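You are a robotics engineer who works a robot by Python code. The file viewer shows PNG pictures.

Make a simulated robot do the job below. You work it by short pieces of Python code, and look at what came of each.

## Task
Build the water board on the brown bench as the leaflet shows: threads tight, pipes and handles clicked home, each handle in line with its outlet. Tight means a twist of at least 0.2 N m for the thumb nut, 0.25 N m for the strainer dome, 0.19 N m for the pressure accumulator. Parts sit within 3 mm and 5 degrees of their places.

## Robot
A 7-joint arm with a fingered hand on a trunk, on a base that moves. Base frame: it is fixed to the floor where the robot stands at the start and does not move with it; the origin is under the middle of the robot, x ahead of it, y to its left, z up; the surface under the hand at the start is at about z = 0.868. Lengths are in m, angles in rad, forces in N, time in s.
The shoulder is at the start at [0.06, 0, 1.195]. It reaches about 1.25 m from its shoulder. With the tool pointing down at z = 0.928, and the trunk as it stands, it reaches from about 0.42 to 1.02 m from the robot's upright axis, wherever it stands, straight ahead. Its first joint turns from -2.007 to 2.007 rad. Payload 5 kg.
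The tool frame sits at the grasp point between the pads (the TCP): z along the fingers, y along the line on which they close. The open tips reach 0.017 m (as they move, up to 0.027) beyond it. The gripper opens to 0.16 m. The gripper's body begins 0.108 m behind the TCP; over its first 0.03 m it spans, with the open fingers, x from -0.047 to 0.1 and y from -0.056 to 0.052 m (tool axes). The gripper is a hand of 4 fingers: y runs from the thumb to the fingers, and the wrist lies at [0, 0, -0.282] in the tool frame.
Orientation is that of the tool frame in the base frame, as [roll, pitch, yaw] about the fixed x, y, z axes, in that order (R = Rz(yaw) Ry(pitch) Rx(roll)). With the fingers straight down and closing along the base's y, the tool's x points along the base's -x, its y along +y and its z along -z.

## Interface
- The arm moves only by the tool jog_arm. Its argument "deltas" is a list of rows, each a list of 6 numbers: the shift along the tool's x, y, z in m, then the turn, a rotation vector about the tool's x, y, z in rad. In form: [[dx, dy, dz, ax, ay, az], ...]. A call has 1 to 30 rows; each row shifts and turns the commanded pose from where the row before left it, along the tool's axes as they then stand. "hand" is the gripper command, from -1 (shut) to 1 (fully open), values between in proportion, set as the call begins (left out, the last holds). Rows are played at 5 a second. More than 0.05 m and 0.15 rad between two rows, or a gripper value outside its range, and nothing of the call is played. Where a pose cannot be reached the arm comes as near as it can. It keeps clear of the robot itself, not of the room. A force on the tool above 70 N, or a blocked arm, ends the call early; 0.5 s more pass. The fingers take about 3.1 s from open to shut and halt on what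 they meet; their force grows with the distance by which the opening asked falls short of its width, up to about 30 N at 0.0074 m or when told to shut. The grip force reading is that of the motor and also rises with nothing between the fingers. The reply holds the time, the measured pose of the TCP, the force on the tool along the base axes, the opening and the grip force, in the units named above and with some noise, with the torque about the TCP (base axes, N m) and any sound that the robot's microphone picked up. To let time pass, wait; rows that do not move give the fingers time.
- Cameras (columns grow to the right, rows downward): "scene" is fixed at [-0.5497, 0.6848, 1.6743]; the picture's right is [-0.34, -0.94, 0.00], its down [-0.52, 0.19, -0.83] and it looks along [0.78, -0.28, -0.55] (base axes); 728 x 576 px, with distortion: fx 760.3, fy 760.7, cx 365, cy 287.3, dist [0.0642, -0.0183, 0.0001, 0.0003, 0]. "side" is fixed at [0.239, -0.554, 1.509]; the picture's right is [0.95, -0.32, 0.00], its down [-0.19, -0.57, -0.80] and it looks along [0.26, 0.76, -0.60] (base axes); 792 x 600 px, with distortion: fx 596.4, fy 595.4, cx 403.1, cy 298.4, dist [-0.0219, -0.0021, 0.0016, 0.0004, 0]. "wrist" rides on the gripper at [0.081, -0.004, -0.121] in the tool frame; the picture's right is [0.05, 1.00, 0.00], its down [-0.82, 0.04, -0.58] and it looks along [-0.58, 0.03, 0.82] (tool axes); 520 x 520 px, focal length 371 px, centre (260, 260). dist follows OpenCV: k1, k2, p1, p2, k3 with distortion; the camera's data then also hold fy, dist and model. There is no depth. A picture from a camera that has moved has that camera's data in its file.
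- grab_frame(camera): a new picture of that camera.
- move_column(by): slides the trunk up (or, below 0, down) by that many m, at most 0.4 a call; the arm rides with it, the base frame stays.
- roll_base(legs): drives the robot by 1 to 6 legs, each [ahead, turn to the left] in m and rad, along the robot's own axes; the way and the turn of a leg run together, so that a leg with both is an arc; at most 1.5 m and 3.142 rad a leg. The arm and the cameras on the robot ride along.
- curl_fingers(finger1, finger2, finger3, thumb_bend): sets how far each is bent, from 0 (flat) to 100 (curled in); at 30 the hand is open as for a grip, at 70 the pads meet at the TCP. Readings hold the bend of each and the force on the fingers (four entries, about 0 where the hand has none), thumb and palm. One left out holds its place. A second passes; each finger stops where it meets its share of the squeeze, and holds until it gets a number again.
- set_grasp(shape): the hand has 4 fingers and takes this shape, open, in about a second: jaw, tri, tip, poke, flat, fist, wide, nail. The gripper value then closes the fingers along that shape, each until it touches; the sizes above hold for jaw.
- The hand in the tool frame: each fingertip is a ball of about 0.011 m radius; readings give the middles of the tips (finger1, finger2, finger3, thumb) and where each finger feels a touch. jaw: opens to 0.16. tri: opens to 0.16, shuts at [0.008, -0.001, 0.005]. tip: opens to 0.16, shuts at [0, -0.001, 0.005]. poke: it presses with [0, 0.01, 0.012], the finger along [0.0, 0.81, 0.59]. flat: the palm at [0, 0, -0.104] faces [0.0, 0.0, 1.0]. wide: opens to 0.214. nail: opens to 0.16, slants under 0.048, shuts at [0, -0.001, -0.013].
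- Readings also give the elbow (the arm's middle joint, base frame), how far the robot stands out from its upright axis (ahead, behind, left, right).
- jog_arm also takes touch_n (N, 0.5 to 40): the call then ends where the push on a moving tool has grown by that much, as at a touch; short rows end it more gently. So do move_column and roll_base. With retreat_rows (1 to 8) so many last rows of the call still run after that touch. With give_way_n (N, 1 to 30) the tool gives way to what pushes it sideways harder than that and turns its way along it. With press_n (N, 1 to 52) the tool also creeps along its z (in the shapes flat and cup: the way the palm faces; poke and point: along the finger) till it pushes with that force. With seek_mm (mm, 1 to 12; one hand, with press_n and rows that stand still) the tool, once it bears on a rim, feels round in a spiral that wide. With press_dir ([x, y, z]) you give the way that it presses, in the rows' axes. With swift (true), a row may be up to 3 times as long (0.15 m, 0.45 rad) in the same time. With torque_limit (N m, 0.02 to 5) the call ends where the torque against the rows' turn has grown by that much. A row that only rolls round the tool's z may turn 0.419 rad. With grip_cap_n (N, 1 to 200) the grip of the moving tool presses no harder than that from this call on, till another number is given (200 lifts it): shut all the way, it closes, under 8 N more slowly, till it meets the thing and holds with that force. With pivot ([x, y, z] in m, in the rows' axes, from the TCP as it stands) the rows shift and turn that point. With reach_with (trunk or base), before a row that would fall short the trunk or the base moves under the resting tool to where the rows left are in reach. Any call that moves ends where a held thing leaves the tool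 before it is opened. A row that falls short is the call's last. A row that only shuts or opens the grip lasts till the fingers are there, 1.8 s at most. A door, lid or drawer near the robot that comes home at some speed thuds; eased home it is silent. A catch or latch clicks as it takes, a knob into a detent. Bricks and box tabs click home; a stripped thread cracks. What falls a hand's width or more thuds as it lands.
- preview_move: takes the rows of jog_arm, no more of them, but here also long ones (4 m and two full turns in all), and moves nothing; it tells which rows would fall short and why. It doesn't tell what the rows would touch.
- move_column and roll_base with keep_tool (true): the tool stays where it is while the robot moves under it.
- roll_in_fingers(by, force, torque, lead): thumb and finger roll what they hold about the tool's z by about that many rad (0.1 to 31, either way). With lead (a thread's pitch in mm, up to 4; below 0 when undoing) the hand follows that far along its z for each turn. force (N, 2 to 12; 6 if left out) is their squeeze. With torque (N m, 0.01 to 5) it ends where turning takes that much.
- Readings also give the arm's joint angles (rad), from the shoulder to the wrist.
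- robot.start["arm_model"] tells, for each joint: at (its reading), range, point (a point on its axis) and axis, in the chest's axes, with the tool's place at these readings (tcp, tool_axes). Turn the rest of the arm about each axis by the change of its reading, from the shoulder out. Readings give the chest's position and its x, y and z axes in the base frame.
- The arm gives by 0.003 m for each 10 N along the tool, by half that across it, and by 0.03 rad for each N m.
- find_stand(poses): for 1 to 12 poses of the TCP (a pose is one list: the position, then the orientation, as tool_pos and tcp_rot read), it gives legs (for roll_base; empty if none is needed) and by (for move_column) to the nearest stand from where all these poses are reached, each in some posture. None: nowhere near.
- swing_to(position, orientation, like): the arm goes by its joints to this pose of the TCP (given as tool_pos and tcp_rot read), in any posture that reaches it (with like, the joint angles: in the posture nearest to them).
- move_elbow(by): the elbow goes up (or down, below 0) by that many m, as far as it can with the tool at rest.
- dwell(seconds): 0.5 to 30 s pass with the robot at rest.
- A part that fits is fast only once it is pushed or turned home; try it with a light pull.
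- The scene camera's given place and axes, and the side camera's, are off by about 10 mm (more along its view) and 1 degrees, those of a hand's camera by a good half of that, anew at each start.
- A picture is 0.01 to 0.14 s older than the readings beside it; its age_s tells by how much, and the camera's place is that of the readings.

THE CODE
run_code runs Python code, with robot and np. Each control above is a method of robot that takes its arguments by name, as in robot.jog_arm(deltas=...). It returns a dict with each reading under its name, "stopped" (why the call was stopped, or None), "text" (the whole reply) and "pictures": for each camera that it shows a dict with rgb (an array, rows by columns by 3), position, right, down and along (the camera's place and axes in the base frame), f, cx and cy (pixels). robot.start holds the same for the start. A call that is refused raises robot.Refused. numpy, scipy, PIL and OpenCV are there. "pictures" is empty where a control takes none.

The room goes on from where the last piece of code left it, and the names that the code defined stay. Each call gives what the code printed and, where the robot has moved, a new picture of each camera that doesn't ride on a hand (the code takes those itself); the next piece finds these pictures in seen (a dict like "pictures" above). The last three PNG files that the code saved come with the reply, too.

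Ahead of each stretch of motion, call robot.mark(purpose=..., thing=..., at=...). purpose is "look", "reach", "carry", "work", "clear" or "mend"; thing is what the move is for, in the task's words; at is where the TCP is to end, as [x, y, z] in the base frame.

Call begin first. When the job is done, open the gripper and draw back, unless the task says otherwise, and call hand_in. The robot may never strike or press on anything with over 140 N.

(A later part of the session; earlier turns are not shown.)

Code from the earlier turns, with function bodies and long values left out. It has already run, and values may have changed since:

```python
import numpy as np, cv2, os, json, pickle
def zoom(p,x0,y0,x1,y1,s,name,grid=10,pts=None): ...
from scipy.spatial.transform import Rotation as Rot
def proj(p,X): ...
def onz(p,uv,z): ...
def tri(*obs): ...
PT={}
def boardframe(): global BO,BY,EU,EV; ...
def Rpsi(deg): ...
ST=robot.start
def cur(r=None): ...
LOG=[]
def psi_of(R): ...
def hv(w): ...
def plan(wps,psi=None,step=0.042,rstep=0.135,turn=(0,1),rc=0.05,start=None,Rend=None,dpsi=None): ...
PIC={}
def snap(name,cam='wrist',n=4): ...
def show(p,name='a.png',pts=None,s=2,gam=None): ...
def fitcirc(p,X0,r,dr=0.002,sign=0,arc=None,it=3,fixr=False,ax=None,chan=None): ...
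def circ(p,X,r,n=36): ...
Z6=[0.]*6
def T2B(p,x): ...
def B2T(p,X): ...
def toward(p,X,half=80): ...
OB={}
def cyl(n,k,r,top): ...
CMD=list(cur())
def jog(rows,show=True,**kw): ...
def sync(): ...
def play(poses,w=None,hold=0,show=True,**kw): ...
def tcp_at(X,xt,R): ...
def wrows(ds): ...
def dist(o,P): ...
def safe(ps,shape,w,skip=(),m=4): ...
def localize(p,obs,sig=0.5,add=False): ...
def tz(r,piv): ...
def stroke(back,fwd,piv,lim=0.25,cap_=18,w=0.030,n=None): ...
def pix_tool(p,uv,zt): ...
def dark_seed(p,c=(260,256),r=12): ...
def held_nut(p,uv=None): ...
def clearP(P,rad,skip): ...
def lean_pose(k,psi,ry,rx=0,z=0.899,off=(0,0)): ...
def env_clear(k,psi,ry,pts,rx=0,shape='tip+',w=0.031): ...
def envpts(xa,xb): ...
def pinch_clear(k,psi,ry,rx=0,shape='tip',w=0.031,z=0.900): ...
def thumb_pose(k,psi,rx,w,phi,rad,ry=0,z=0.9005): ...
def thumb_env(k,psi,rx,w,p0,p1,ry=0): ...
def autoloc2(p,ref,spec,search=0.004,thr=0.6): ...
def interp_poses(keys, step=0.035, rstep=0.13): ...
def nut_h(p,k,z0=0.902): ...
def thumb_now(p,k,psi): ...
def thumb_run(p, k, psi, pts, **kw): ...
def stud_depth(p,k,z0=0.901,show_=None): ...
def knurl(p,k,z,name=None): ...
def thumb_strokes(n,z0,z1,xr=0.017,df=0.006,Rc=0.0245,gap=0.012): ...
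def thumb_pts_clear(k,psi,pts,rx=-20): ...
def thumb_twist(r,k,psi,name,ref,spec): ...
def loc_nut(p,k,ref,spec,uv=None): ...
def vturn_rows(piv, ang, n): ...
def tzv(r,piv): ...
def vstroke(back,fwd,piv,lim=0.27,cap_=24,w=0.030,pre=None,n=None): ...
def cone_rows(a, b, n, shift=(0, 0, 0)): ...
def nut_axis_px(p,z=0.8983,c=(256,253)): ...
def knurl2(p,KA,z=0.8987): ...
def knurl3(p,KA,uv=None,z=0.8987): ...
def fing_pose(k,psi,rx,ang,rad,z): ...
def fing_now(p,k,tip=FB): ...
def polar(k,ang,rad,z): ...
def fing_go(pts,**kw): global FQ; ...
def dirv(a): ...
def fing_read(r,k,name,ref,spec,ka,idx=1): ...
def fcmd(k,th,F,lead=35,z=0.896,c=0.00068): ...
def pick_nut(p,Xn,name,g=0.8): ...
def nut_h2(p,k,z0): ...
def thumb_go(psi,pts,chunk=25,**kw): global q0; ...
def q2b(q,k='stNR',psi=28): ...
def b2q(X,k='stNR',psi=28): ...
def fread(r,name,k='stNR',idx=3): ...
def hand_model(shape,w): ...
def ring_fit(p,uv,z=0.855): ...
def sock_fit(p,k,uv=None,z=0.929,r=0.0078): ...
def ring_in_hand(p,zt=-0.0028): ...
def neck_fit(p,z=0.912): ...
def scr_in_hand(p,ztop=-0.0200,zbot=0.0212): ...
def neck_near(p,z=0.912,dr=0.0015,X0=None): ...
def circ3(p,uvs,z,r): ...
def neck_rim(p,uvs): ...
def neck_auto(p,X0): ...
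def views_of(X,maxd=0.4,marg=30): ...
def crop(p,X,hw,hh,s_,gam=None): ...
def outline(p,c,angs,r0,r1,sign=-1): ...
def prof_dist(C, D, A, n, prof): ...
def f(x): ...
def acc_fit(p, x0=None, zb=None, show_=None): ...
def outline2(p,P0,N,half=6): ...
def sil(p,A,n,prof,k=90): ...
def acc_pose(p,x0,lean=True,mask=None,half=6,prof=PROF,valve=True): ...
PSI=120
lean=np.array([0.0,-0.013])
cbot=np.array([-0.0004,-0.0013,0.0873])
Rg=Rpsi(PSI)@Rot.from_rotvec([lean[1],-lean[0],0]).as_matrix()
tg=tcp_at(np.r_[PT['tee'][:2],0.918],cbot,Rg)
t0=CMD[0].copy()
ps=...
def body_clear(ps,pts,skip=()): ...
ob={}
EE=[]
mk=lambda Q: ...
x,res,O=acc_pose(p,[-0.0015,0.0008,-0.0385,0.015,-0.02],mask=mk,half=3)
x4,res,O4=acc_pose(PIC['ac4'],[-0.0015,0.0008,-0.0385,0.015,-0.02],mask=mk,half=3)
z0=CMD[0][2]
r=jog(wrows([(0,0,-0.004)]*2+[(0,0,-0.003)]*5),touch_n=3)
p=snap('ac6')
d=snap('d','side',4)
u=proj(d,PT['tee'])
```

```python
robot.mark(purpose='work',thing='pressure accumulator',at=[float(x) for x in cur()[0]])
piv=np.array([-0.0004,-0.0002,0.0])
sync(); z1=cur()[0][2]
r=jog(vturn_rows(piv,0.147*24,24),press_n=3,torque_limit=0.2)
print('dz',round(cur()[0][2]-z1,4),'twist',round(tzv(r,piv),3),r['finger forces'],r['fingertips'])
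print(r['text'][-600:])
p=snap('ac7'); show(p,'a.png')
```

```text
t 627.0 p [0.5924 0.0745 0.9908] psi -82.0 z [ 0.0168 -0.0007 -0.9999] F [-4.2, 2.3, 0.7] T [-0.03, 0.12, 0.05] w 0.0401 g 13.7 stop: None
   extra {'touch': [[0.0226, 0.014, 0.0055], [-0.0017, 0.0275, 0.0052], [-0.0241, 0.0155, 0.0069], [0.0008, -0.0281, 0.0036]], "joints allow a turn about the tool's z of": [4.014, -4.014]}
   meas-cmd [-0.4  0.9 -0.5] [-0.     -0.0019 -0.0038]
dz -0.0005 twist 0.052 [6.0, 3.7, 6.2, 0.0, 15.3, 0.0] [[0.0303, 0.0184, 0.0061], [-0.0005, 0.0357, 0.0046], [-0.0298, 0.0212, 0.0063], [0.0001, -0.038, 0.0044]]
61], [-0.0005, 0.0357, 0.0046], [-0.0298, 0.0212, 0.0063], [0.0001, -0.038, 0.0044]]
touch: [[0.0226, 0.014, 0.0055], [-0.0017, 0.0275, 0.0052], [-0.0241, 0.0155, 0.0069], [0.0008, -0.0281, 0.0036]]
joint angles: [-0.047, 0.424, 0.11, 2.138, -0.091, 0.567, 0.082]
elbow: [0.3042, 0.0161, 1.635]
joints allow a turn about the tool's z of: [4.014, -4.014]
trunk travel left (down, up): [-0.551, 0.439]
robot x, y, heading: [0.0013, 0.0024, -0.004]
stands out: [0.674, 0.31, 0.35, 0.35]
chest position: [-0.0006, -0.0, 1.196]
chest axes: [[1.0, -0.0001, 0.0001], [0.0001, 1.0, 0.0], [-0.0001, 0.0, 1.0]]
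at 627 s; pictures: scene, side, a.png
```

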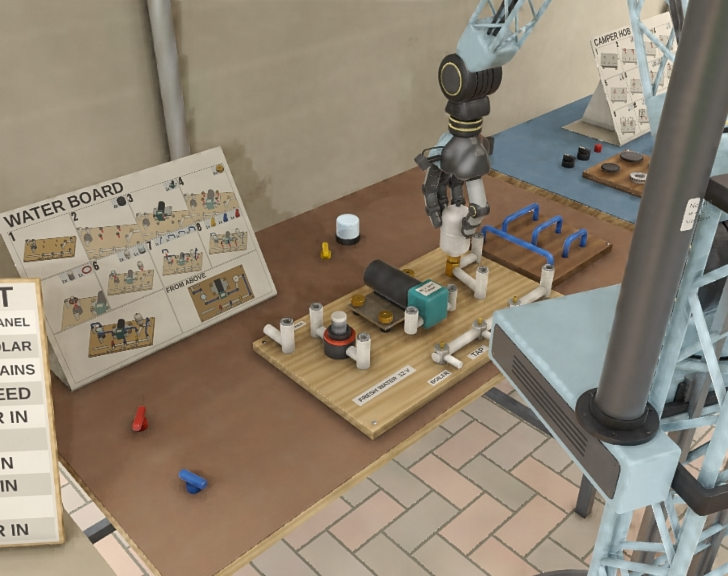

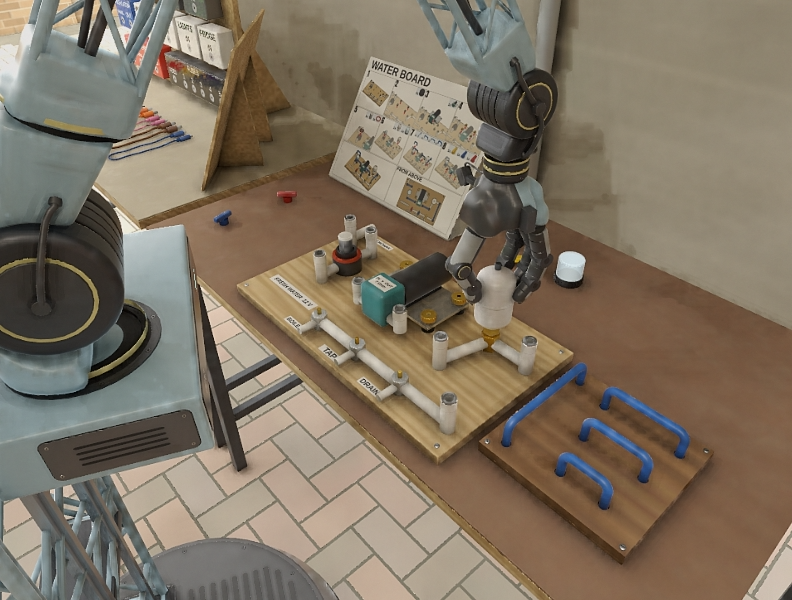

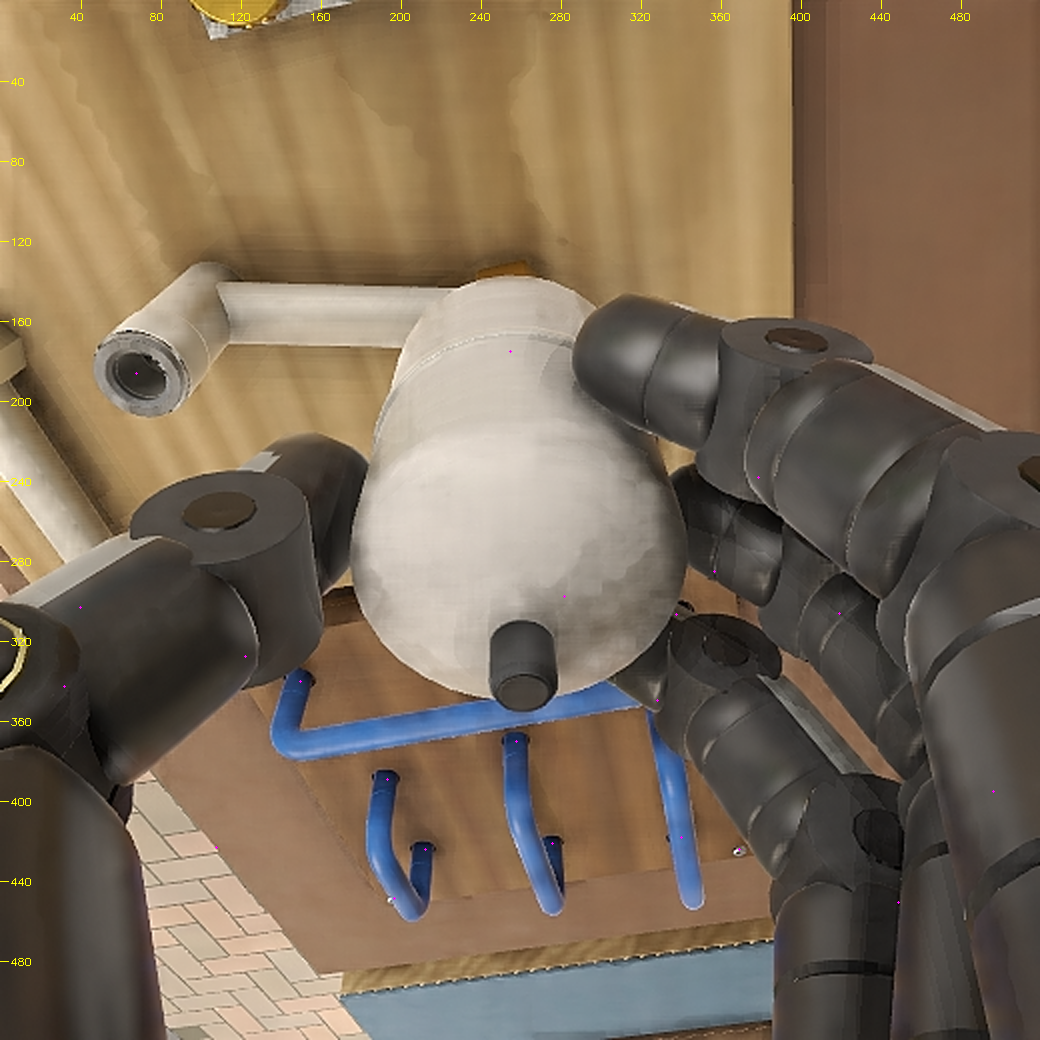

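```python
sync()
def with_shift(rows,dw,nshift=3):
    # add a small world shift over the first rows
    R=CMD[1].copy(); out=[]
    for i,x in enumerate(rows):
        x=np.array(x,float)
        if i<nshift: x[:3]+=R.T@np.array(dw)/nshift
        R=R@Rot.from_rotvec(x[3:]).as_matrix(); out.append(x)
    return out
r=jog(with_shift(vturn_rows(piv,0.147*25,25),[-0.0009,0.0005,0]),press_n=3,torque_limit=0.2)
print('dz',round(cur()[0][2]-z1,4),'twist',round(tzv(r,piv),3),r['finger forces'],r['fingertips'])
p=snap('ac8'); show(p,'a.png')
d=snap('d','side',4); u=proj(d,PT['tee']); zoom(d,u[0]-45,u[1]-60,u[0]+45,u[1]+30,8,'b.png')
```

```text
t 632.5 p [0.5907 0.0726 0.9894] psi 67.3 z [-0.0039  0.0103 -0.9999] F [1.1, -1.0, 0.9] T [-0.01, 0.01, 0.03] w 0.0397 g 13.5 stop: None
   extra {'touch': [[0.023, 0.0139, 0.0069], [-0.0013, 0.0281, 0.0052], [-0.0243, 0.0156, 0.0073], [0.0005, -0.0282, 0.0036]], "joints allow a turn about the tool's z of": [0.349, -6.283]}
   meas-cmd [-0.3 -1.7 -1.4] [ 0.009  -0.005   0.0029]
dz -0.0019 twist 0.031 [7.0, 4.0, 7.4, 0.1, 13.9, 0.1] [[0.0303, 0.0184, 0.0061], [-0.0005, 0.0357, 0.0046], [-0.0298, 0.0212, 0.0063], [0.0001, -0.038, 0.0044]]
at 632 s; pictures: scene, side, a.png, b.png
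```

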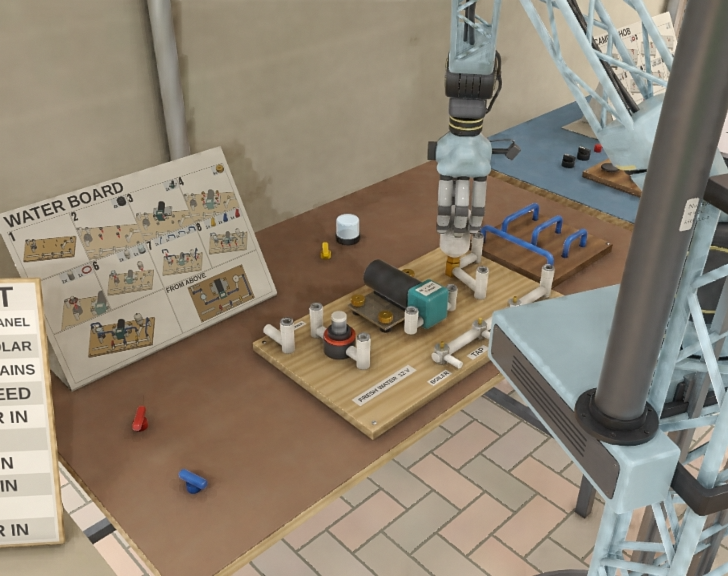

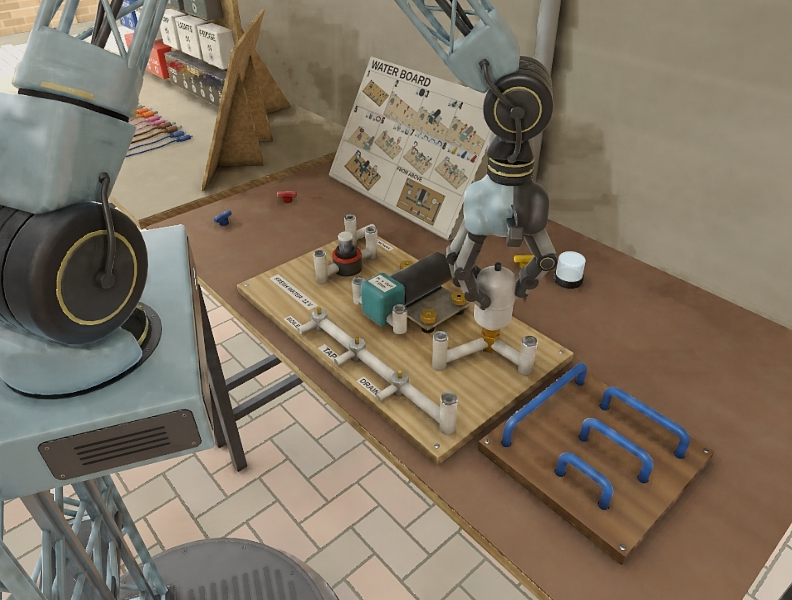

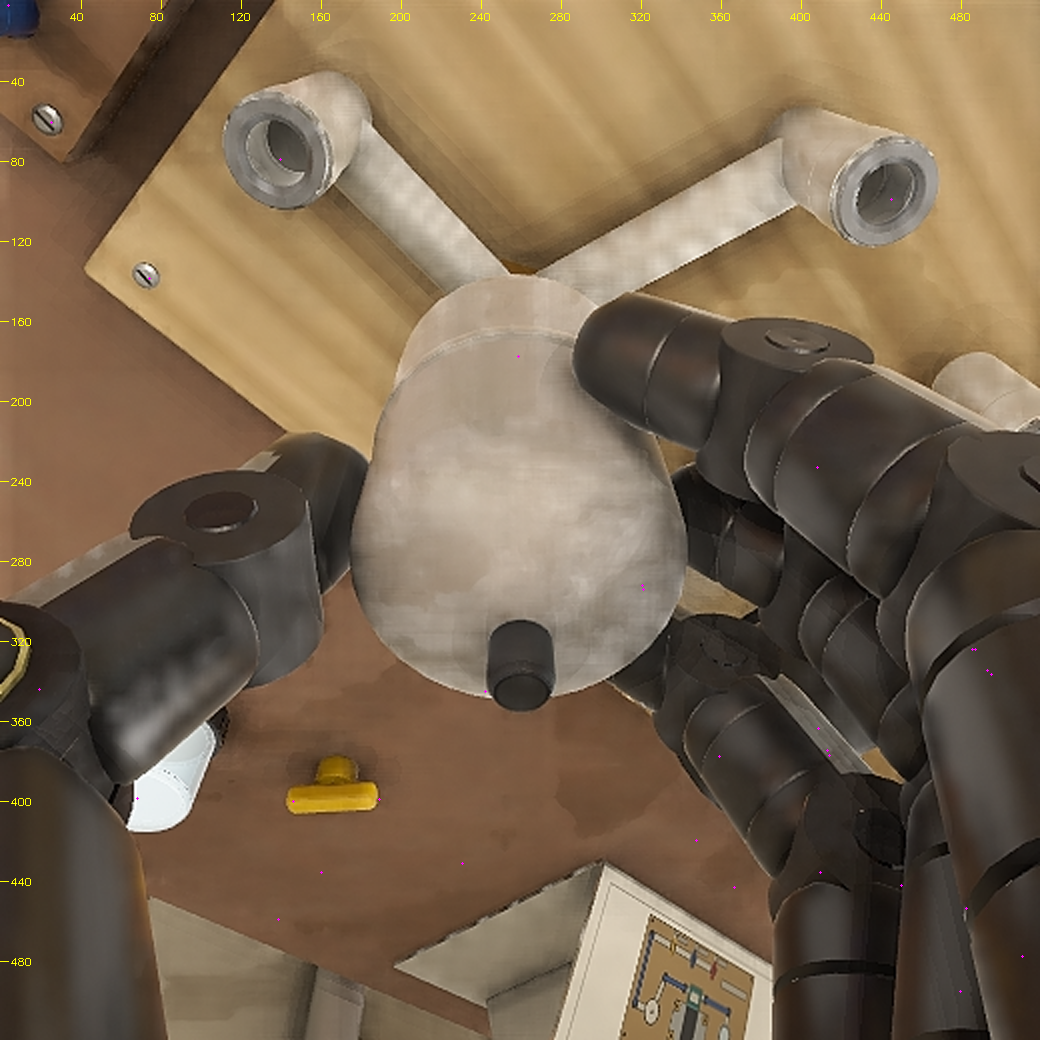

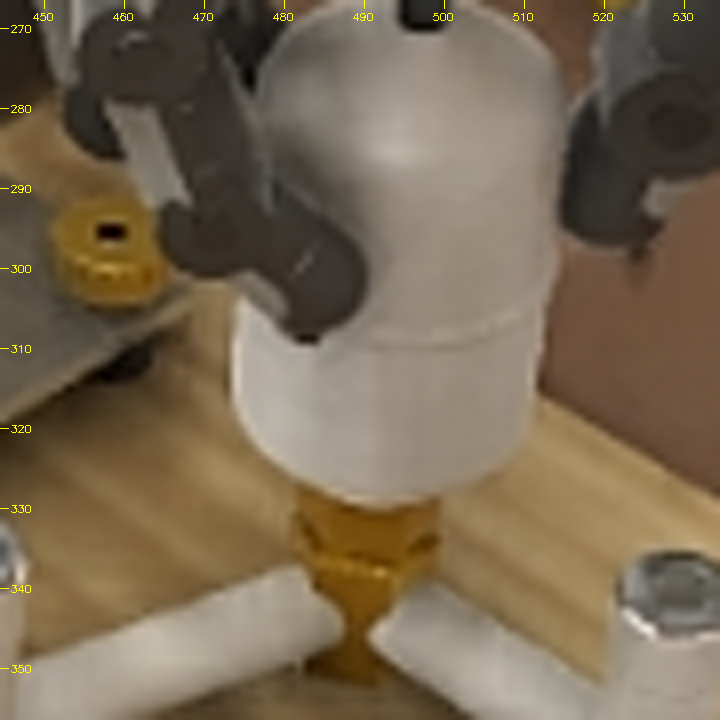

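```python
def roll_rows(ang,step): n=int(np.ceil(abs(ang)/step)); return [[0,0,0,0,0,ang/n]]*n
def allow(): return ST["joints allow a turn about the tool's z of"]
sync(); R=CMD[1]; lv=Rot.from_matrix(R.T@Rpsi(psi_of(R))).as_rotvec()
r=jog([Z6,Z6,np.r_[0,0,0,lv]]+roll_rows(-7.25,0.41),hand=hv(0.068))
print(r['fingertips'],allow())
p=snap('ac9'); mk2=lambda Q:(Q[:,1]>0)
x,res,O=acc_pose(p,[-0.001,-0.001,-0.038],lean=False); print(np.round(x*1000,1),res,'valve top z',round(T2B(p,x[:3])[2],4))
show(p,'a.png',pts=O)
```

```text
t 638.5 p [0.5908 0.0726 0.9881] psi 123.2 z [-0.0063  0.0031 -1.    ] F [-0.8, -0.6, -0.1] T [-0.01, 0.0, 0.0] w 0.0686 g 0.0 stop: None
   extra {"joints allow a turn about the tool's z of": [6.283, -0.349]}
   meas-cmd [ 0.1  0.  -1.3] [-0.0036 -0.006  -0.0091]
[[0.0295, 0.0452, 0.0056], [0.0001, 0.0455, 0.0055], [-0.0296, 0.0451, 0.0055], [-0.0006, -0.0468, 0.0036]] [6.283, -0.349]
[  1.4  -1.7 -40.4   0.   -0. ] 0.15611511891174512 valve top z 1.0283
at 638 s; pictures: scene, side, a.png
```

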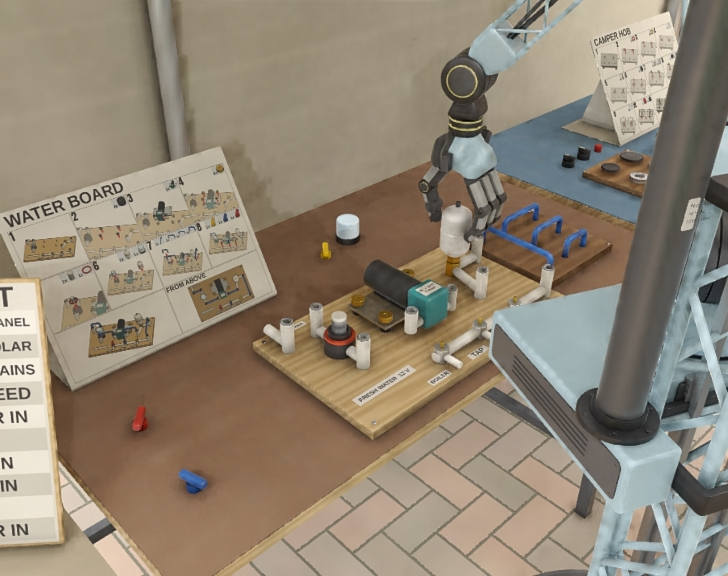

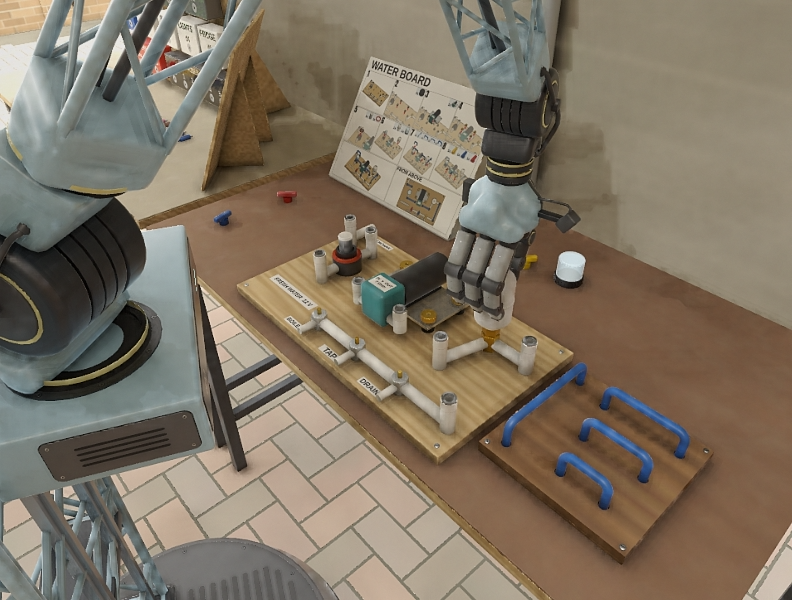

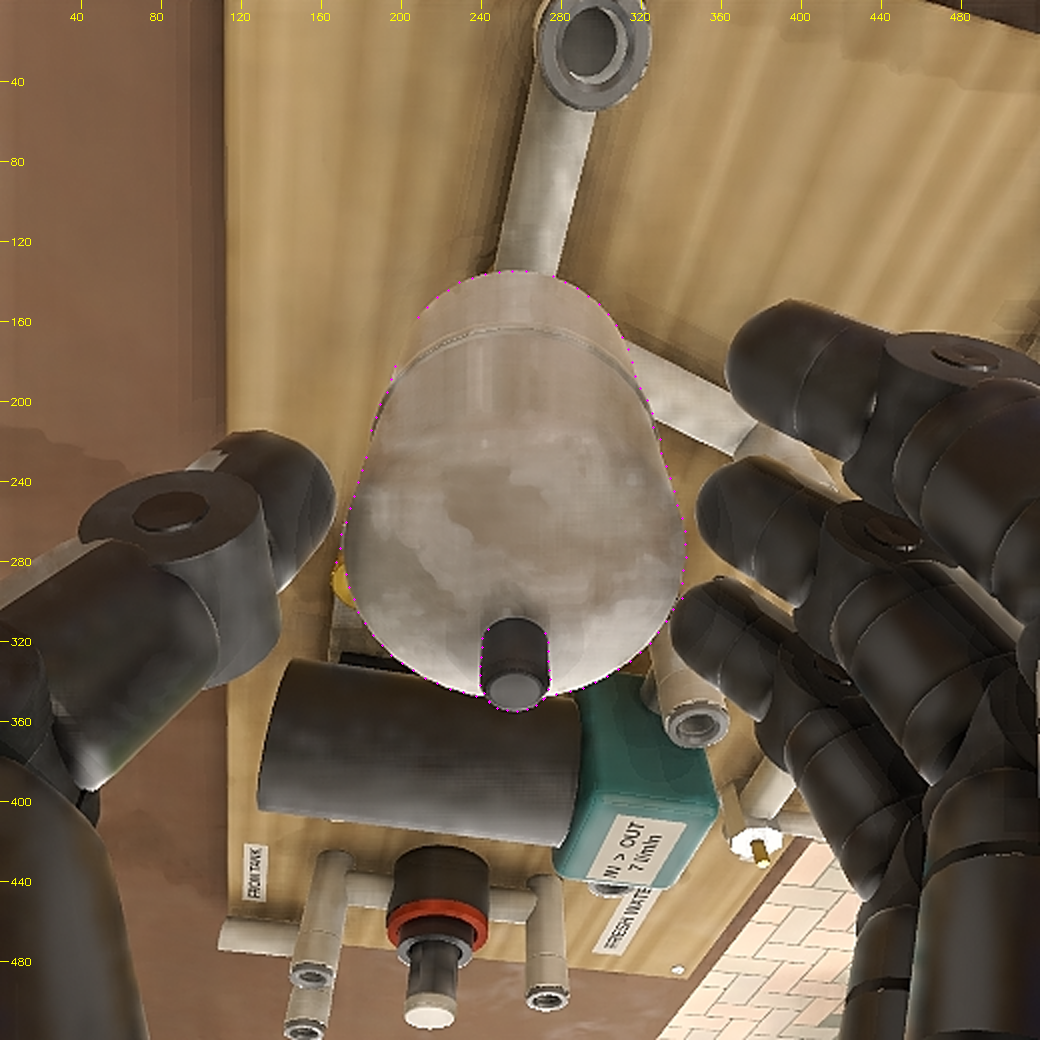

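```python
r=jog([[0.0012,-0.0012,0,0,0,0]]+[Z6]*6,hand=-1,grip_cap_n=12)
print(r['finger forces'])
z1=cur()[0][2]
r=jog(roll_rows(7.25,0.3),press_n=2,torque_limit=0.1)
print('dz',round(cur()[0][2]-z1,4),'twist',round(tz(r,[0,0]),3),r['finger forces'],allow())
d=snap('d','side',4); u=proj(d,PT['tee']); zoom(d,u[0]-45,u[1]-60,u[0]+45,u[1]+30,8,'b.png')
```

```text
t 640.4 p [0.5932 0.0731 0.9885] psi 122.8 z [-0.006   0.0009 -1.    ] F [0.0, -0.8, 0.3] T [-0.01, 0.0, 0.0] w 0.042 g 5.2 stop: None
   extra {'mean force': [-0.06, 0.0, 0.3], 'touch': [[0.0232, 0.0161, 0.0069], None, [-0.0228, 0.0183, 0.0071], [0.0004, -0.027, 0.0054]], "joints allow a turn about the tool's z of": [6.283, -0.349]}
   meas-cmd [ 0.8  0.9 -0.6] [-0.0037 -0.0025  0.0002]
[1.1, 0.1, 0.9, 0.0, 1.0, 0.0]
t 647.6 p [0.5932 0.0732 0.9846] psi 67.0 z [-0.0082  0.0002 -1.    ] F [-1.8, -1.8, 2.6] T [-0.04, -0.01, 0.04] w 0.0413 g 12.6 stop: None
   extra {'touch': [[0.0227, 0.0158, 0.0061], [0.0003, 0.0286, 0.0059], [-0.0235, 0.0171, 0.0057], [0.0012, -0.028, 0.0033]], "joints allow a turn about the tool's z of": [0.349, -6.283]}
   meas-cmd [ 0.6  0.7 -4.3] [-0.0048  0.0027  0.0073]
dz -0.0039 twist 0.04 [5.0, 4.6, 5.4, 0.0, 10.5, 0.1] [0.349, -6.283]
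at 648 s; pictures: scene, side, b.png
```

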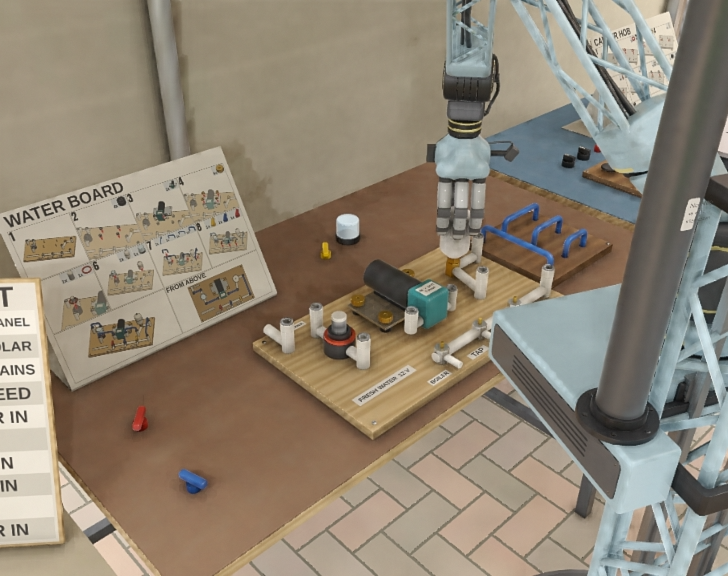

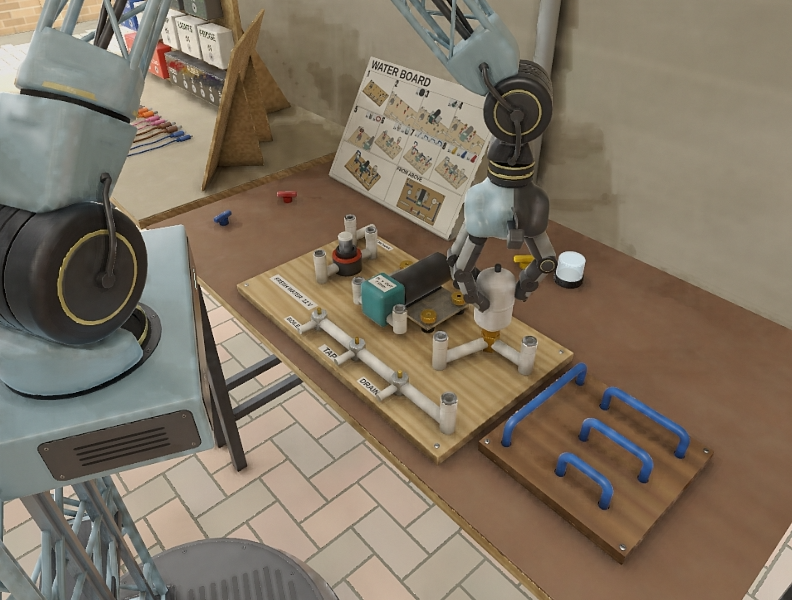

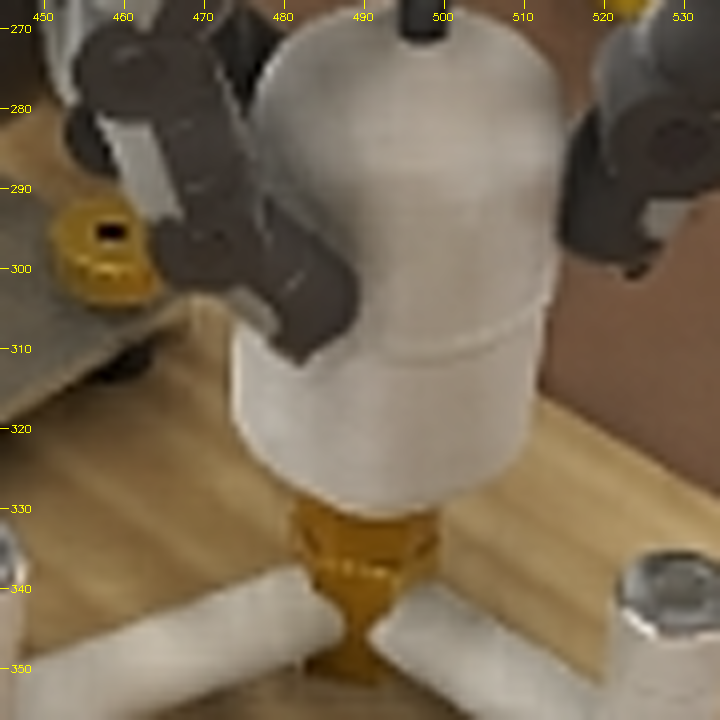

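```python
r=jog([Z6,Z6,Z6]+roll_rows(-7.25,0.41),hand=hv(0.068))
p=snap('ac10')
x,res,O=acc_pose(p,[-0.001,-0.001,-0.040],lean=False); print(np.round(x*1000,1),res,'valve top z',round(T2B(p,x[:3])[2],4))
c=np.clip(x[:2]*0.7,-0.0015,0.0015)
r=jog([[c[0],c[1],0,0,0,0]]+[Z6]*6,hand=-1,grip_cap_n=13)
z1=cur()[0][2]; ps0=psi_of(cur()[1])
r=jog(roll_rows(7.25,0.25),press_n=2,torque_limit=0.1)
print('dz',round(cur()[0][2]-z1,4),'twist',round(tz(r,[0,0]),3),r['finger forces'],allow())
print([l for l in r['text'].split('\n') if 'sound' in l or 'heard' in l])
d=snap('d','side',4); u=proj(d,PT['tee']); zoom(d,u[0]-45,u[1]-60,u[0]+45,u[1]+30,8,'b.png')
```

```text
t 653.8 p [0.5928 0.073  0.985 ] psi 122.9 z [-0.0038  0.0011 -1.    ] F [0.7, -0.2, -0.1] T [0.02, -0.01, 0.02] w 0.0685 g 0.0 stop: None
   extra {"joints allow a turn about the tool's z of": [6.283, -0.349]}
   meas-cmd [-0.4 -0.2  0.4] [ 0.0042  0.0016 -0.0092]
[  0.6   0.3 -42.4   0.   -0. ] 0.21056725649902172 valve top z 1.0258
t 656.3 p [0.5931 0.0722 0.9842] psi 122.8 z [-0.0049  0.0028 -1.    ] F [0.2, 0.5, 0.4] T [-0.03, 0.04, 0.04] w 0.0404 g 12.9 stop: None
   extra {'mean force': [-0.4, -0.28, 0.09], 'touch': [[0.0234, 0.0151, 0.0066], [0.0004, 0.0287, 0.0064], [-0.0236, 0.0163, 0.007], [-0.0001, -0.0281, 0.004]], "joints allow a turn about the tool's z of": [6.283, -0.349]}
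   meas-cmd [-0.1 -0.5 -0.5] [ 0.0031 -0.0008 -0.0049]
t 661.1 p [0.5931 0.0738 0.9835] psi -121.4 z [-0.0032  0.0055 -1.    ] F [-2.3, -1.9, 0.4] T [-0.01, -0.04, -0.26] w 0.0402 g 13.1 stop: stopped in row 19: the torque grew by the amount asked; the commanded pose is now the measured one
   extra {'touch': [[0.0235, 0.0143, 0.0062], [0.0001, 0.0278, 0.0068], [-0.0242, 0.0153, 0.0069], [-0.0004, -0.0281, 0.0033]], "joints allow a turn about the tool's z of": [3.316, -4.712], 'stopped in row 19': 'the torque grew by the amount asked; the commanded pose is now the measured one'}
   meas-cmd [-0.   1.2 -1.1] [ 0.0082  0.0014 -2.9915]
dz -0.0007 twist -0.26 [4.9, 3.9, 9.8, 0.0, 12.6, 0.0] [3.316, -4.712]
[]
at 661 s; pictures: scene, side, b.png
```

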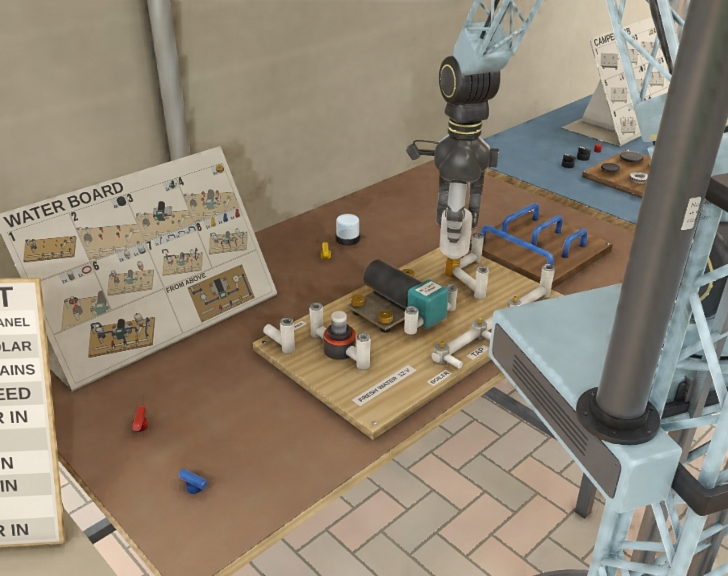

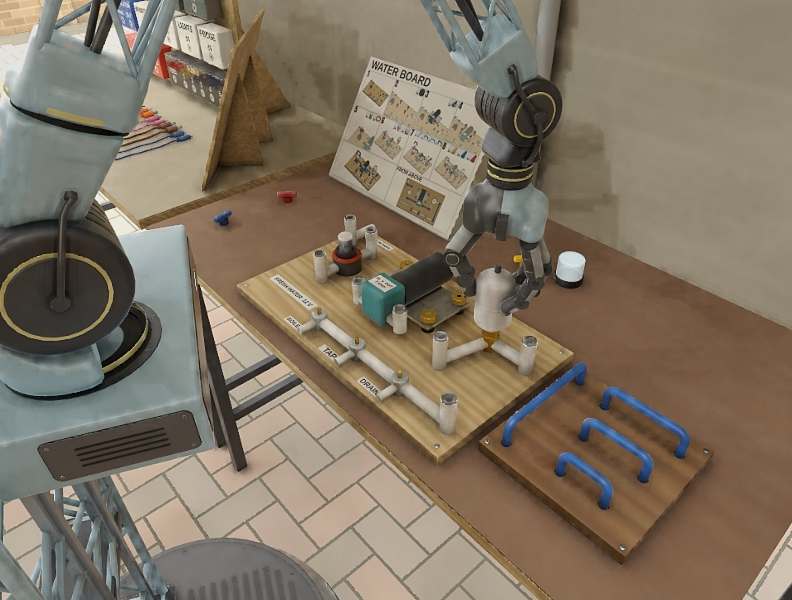

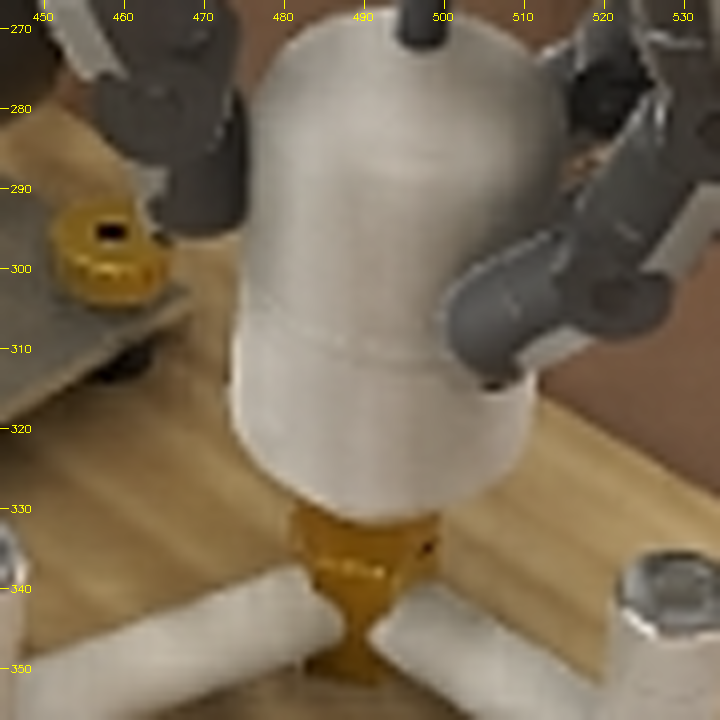

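```python
sync(); a0=psi_of(cur()[1])
for st in (0.08,):
    r=jog(roll_rows(st,0.03)+[Z6]*2)
    print('turned %.1f twist %.3f'%(a0-psi_of(cur()[1]),tz(r,[0,0])),r['finger forces'])
tw=tz(r,[0,0]); k=(tw+0.26)/0.08; print('stiffness',k)
if tw<0.22:
    st=min(0.12,(0.25-tw)/max(k,1.5))
    r=jog(roll_rows(st,0.03)+[Z6]*2)
    print('turned %.1f twist %.3f'%(a0-psi_of(cur()[1]),tz(r,[0,0])),r['finger forces'])
```

```text
t 662.2 p [0.5929 0.0737 0.9835] psi -124.7 z [-0.0035  0.0048 -1.    ] F [0.5, 2.7, 0.1] T [-0.02, 0.01, 0.32] w 0.0402 g 13.2 stop: None
   extra {'mean force': [0.47, 1.65, 0.35], 'touch': [[0.0239, 0.0144, 0.0053], [-0.0005, 0.028, 0.0057], [-0.0238, 0.0156, 0.007], [0.0001, -0.0274, 0.0035]], "joints allow a turn about the tool's z of": [3.316, -4.712]}
   meas-cmd [-0.2 -0.1  0. ] [-0.0002 -0.0007 -0.023 ]
turned 3.3 twist 0.320 [7.9, 4.0, 5.6, 0.0, 12.8, 0.0]
stiffness 7.250498904077501
at 662 s; pictures: scene, side
```

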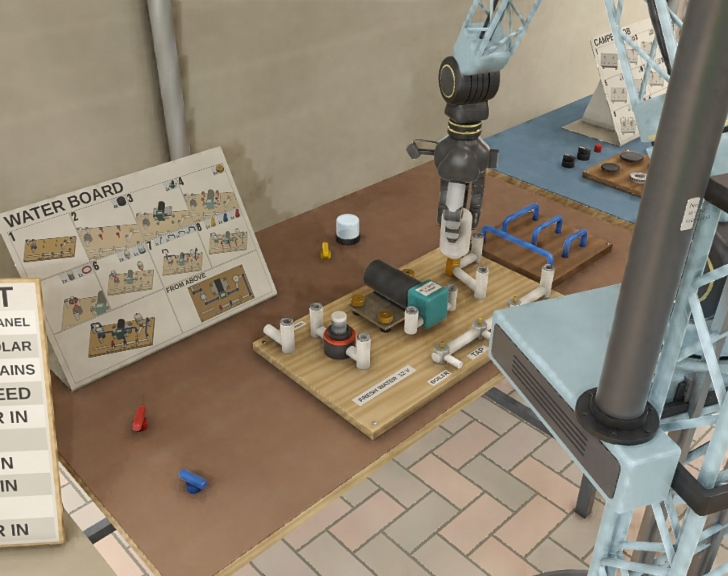

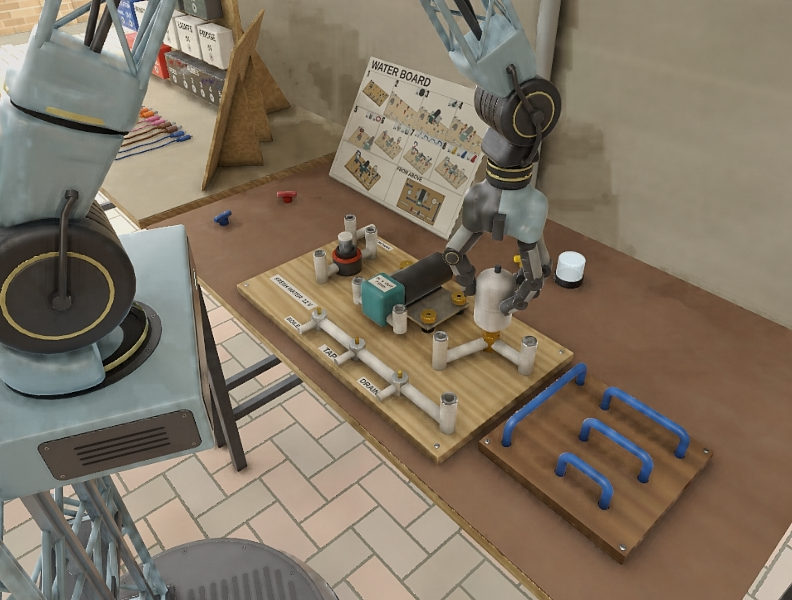

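```python
print(set(k for l in LOG for k in l.keys()))
cyl('acc','tee',29.5,1006); cyl('accv','tee',15,1025)
robot.mark(purpose='clear',thing='pressure accumulator',at=[0.593,0.074,1.055])
sync(); t0=CMD[0].copy()
r=jog([[0,0,0,0,0,-0.03],Z6,Z6,Z6],hand=hv(0.072))
print(r['fingertips'],r['finger forces'])
PSI=20; tg=np.r_[PT['dome'][:2],0.935]
robot.mark(purpose='reach',thing='strainer dome',at=[float(tg[0]),float(tg[1]),0.897])
ps=plan([t0+[0,0,0.078],t0+[0.08,0.05,0.078],tg+[-0.02,-0.012,0.05],tg],None,dpsi=PSI-psi_of(CMD[1]),start=tuple(CMD),step=0.04,rc=0.025,turn=(0.05,0.95))
safe(ps,'jaw',0.07,m=3)
r=play(ps,w=0.068,hold=2)
p=snap('dm1'); show(p,'a.png')
```

```text
{'joint angles', 'text', 'stopped in row 4', 'trunk travel left (down, up)', 'stands out', 'chest position', 'stopped in row 1', 'gripper_width', 'stopped', 'tool_pos', 'tcp_rot', 'stopped in row 8', 'bend', 'time', 'stopped in row 9', 'stopped in row 5', 'fingers rolled', 'chest axes', 'strokes', 'stopped in row 6', 'stopped in row 24', 'grip_force', 'elbow', 'fingertips', 'finger forces', 'robot x, y, heading', 'touch', 'stopped in row 13', 'ft_torque', 'wrist_force', 'stopped in row 7', 'mean force', 'stopped in row 19', "joints allow a turn about the tool's z of", 'shape'}
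t 663.5 p [0.5929 0.0736 0.9834] psi -123.6 z [-0.0022  0.0014 -1.    ] F [0.4, 0.4, -0.6] T [0.03, 0.0, 0.0] w 0.0733 g 0.1 stop: None
   extra {'mean force': [0.29, 0.34, 0.73], "joints allow a turn about the tool's z of": [3.316, -4.712]}
   meas-cmd [ 0.  -0.1 -0.1] [-0.003  -0.0021  0.012 ]
[[0.0302, 0.0417, 0.006], [0.0005, 0.0497, 0.0072], [-0.0299, 0.0449, 0.0075], [-0.0001, -0.051, 0.0034]] [0.1, 0.0, 0.0, 0.0, 0.1, 0.0]
clearance (3.2, 'acc')
t 668.2 p [0.8257 0.2113 0.9346] psi 19.4 z [ 0.0005 -0.0015 -1.    ] F [-0.5, 0.3, 0.2] T [0.0, -0.02, 0.0] w 0.0676 g 0.0 stop: None
   extra {'mean force': [1.1, 0.14, -0.33], "joints allow a turn about the tool's z of": [5.236, -1.92]}
   meas-cmd [ 0.3 -3.6 -0.4] [0.0016 0.     0.0105]
   err mm [ 0.3 -3.6 -0.4] rows 21
at 668 s; pictures: scene, side, a.png
```

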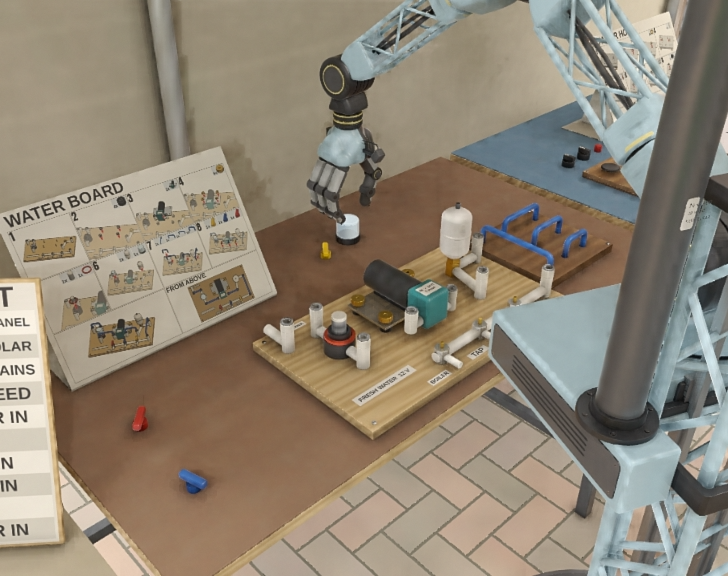

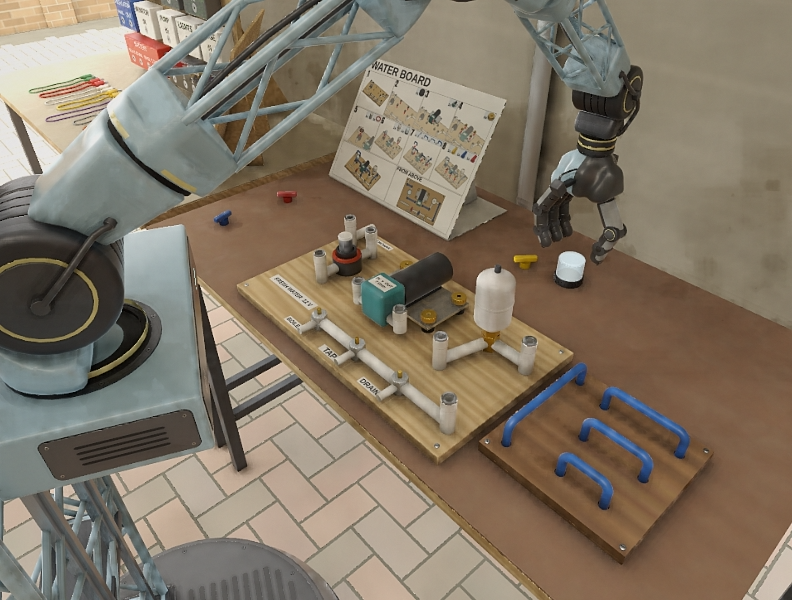

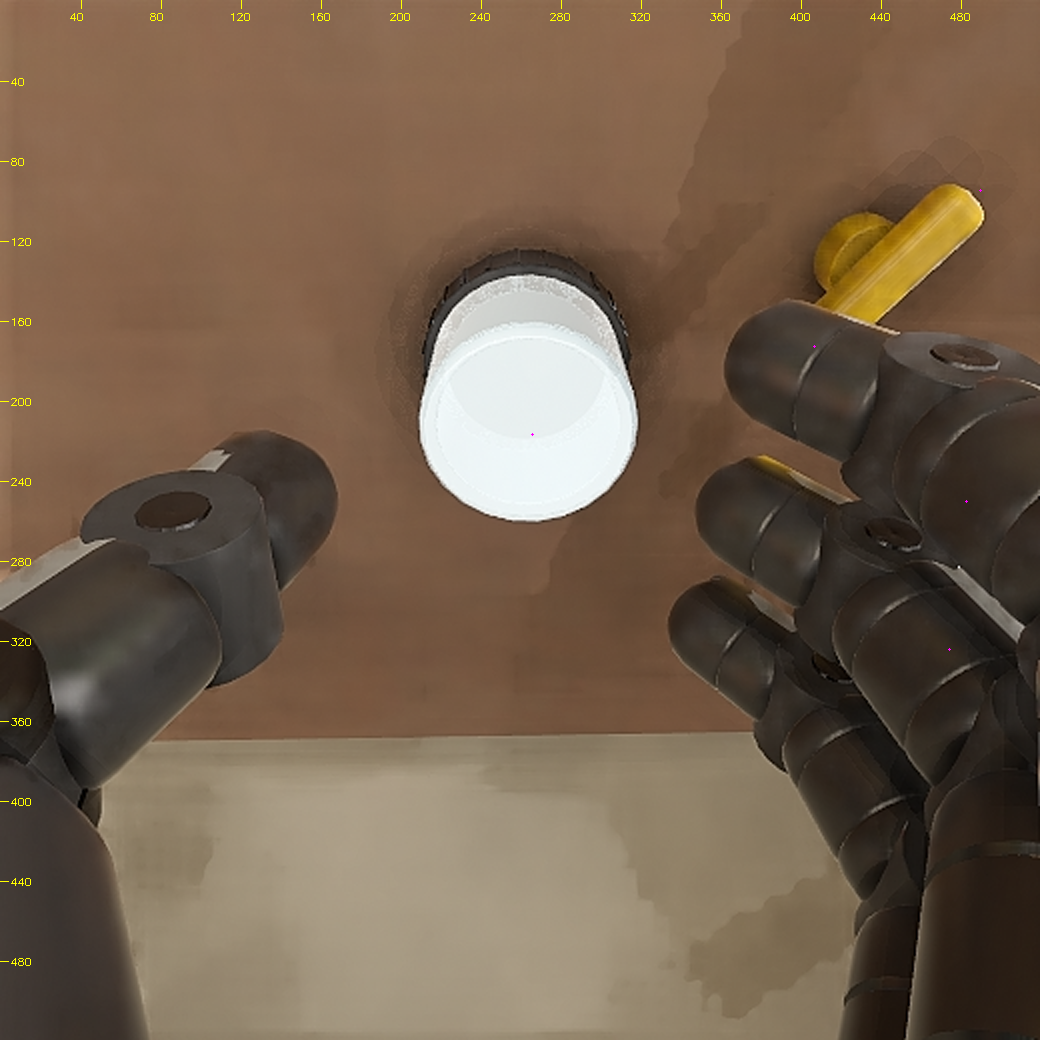

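```python
print(cur()[0],psi_of(cur()[1]),ST['gripper_width'],ST['time'])
p=PIC['dm1']
a=toward(p,PT['dome'],0)[0]
Xb,rb,res,E2=fitcirc(p,onz(p,(263,173),0.850),0.0268,dr=0.002,sign=1,it=4,arc=(a-75,a+75)); print('collar bottom',np.round(Xb,4),round(rb,4),res)
for z in (0.896,0.898,0.900):
    Xt,rt,res,E=fitcirc(p,onz(p,(264,212),z),0.025,dr=0.002,sign=-1,it=4,arc=(a+70,a+290)); print(z,np.round(Xt,4),round(rt,4),res,np.round(B2T(p,Xt)*1000,1))
obs=[(p,proj(p,Xt))]
for k in ('r1','n3a'):
    q=PIC[k]; aq=toward(q,PT['dome'],0)[0]
    Xq,rq,res,Eq=fitcirc(q,PT['dome']-[0,0,0.001],0.025,dr=0.002,sign=-1,it=4,arc=(aq+85,aq+275),fixr=True); print(k,np.round(Xq,4),res); obs.append((q,proj(q,Xq)))
    Xc,rc_,res,Ec=fitcirc(q,np.r_[Xq[:2],0.850],0.0268,dr=0.002,sign=1,it=4,arc=(aq-75,aq+75),fixr=True); print('   collar',np.round(Xc,4),res)
print(np.round(tri(*obs),4))
zoom(p,195,110,335,270,6,'a.png',pts=np.r_[E,E2])
```

```text
[0.8257 0.2113 0.9346] 19.399930024830255 0.0676 668.2
collar bottom [0.8258 0.2142 0.85  ] 0.0274 0.0001516336553934218
0.896 [0.8265 0.2146 0.896 ] 0.0249 8.375404365407874e-05 [-0.9  1.6 38.6]
0.898 [0.8255 0.2141 0.898 ] 0.0246 8.123595025788521e-05 [ 0.2  1.5 36.6]
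0.9 [0.8245 0.2137 0.9   ] 0.0243 8.74841626403583e-05 [ 1.3  1.4 34.6]
r1 [0.8243 0.2143 0.8976] 0.00021847116265445374
   collar [0.8256 0.2143 0.85  ] 0.00016516022917808376
n3a [0.8262 0.2156 0.8976] 0.00016557017923242434
   collar [0.8256 0.2138 0.85  ] 0.0001951647182466612
[0.8261 0.2144 0.8969]
at 668 s; pictures: a.png
```

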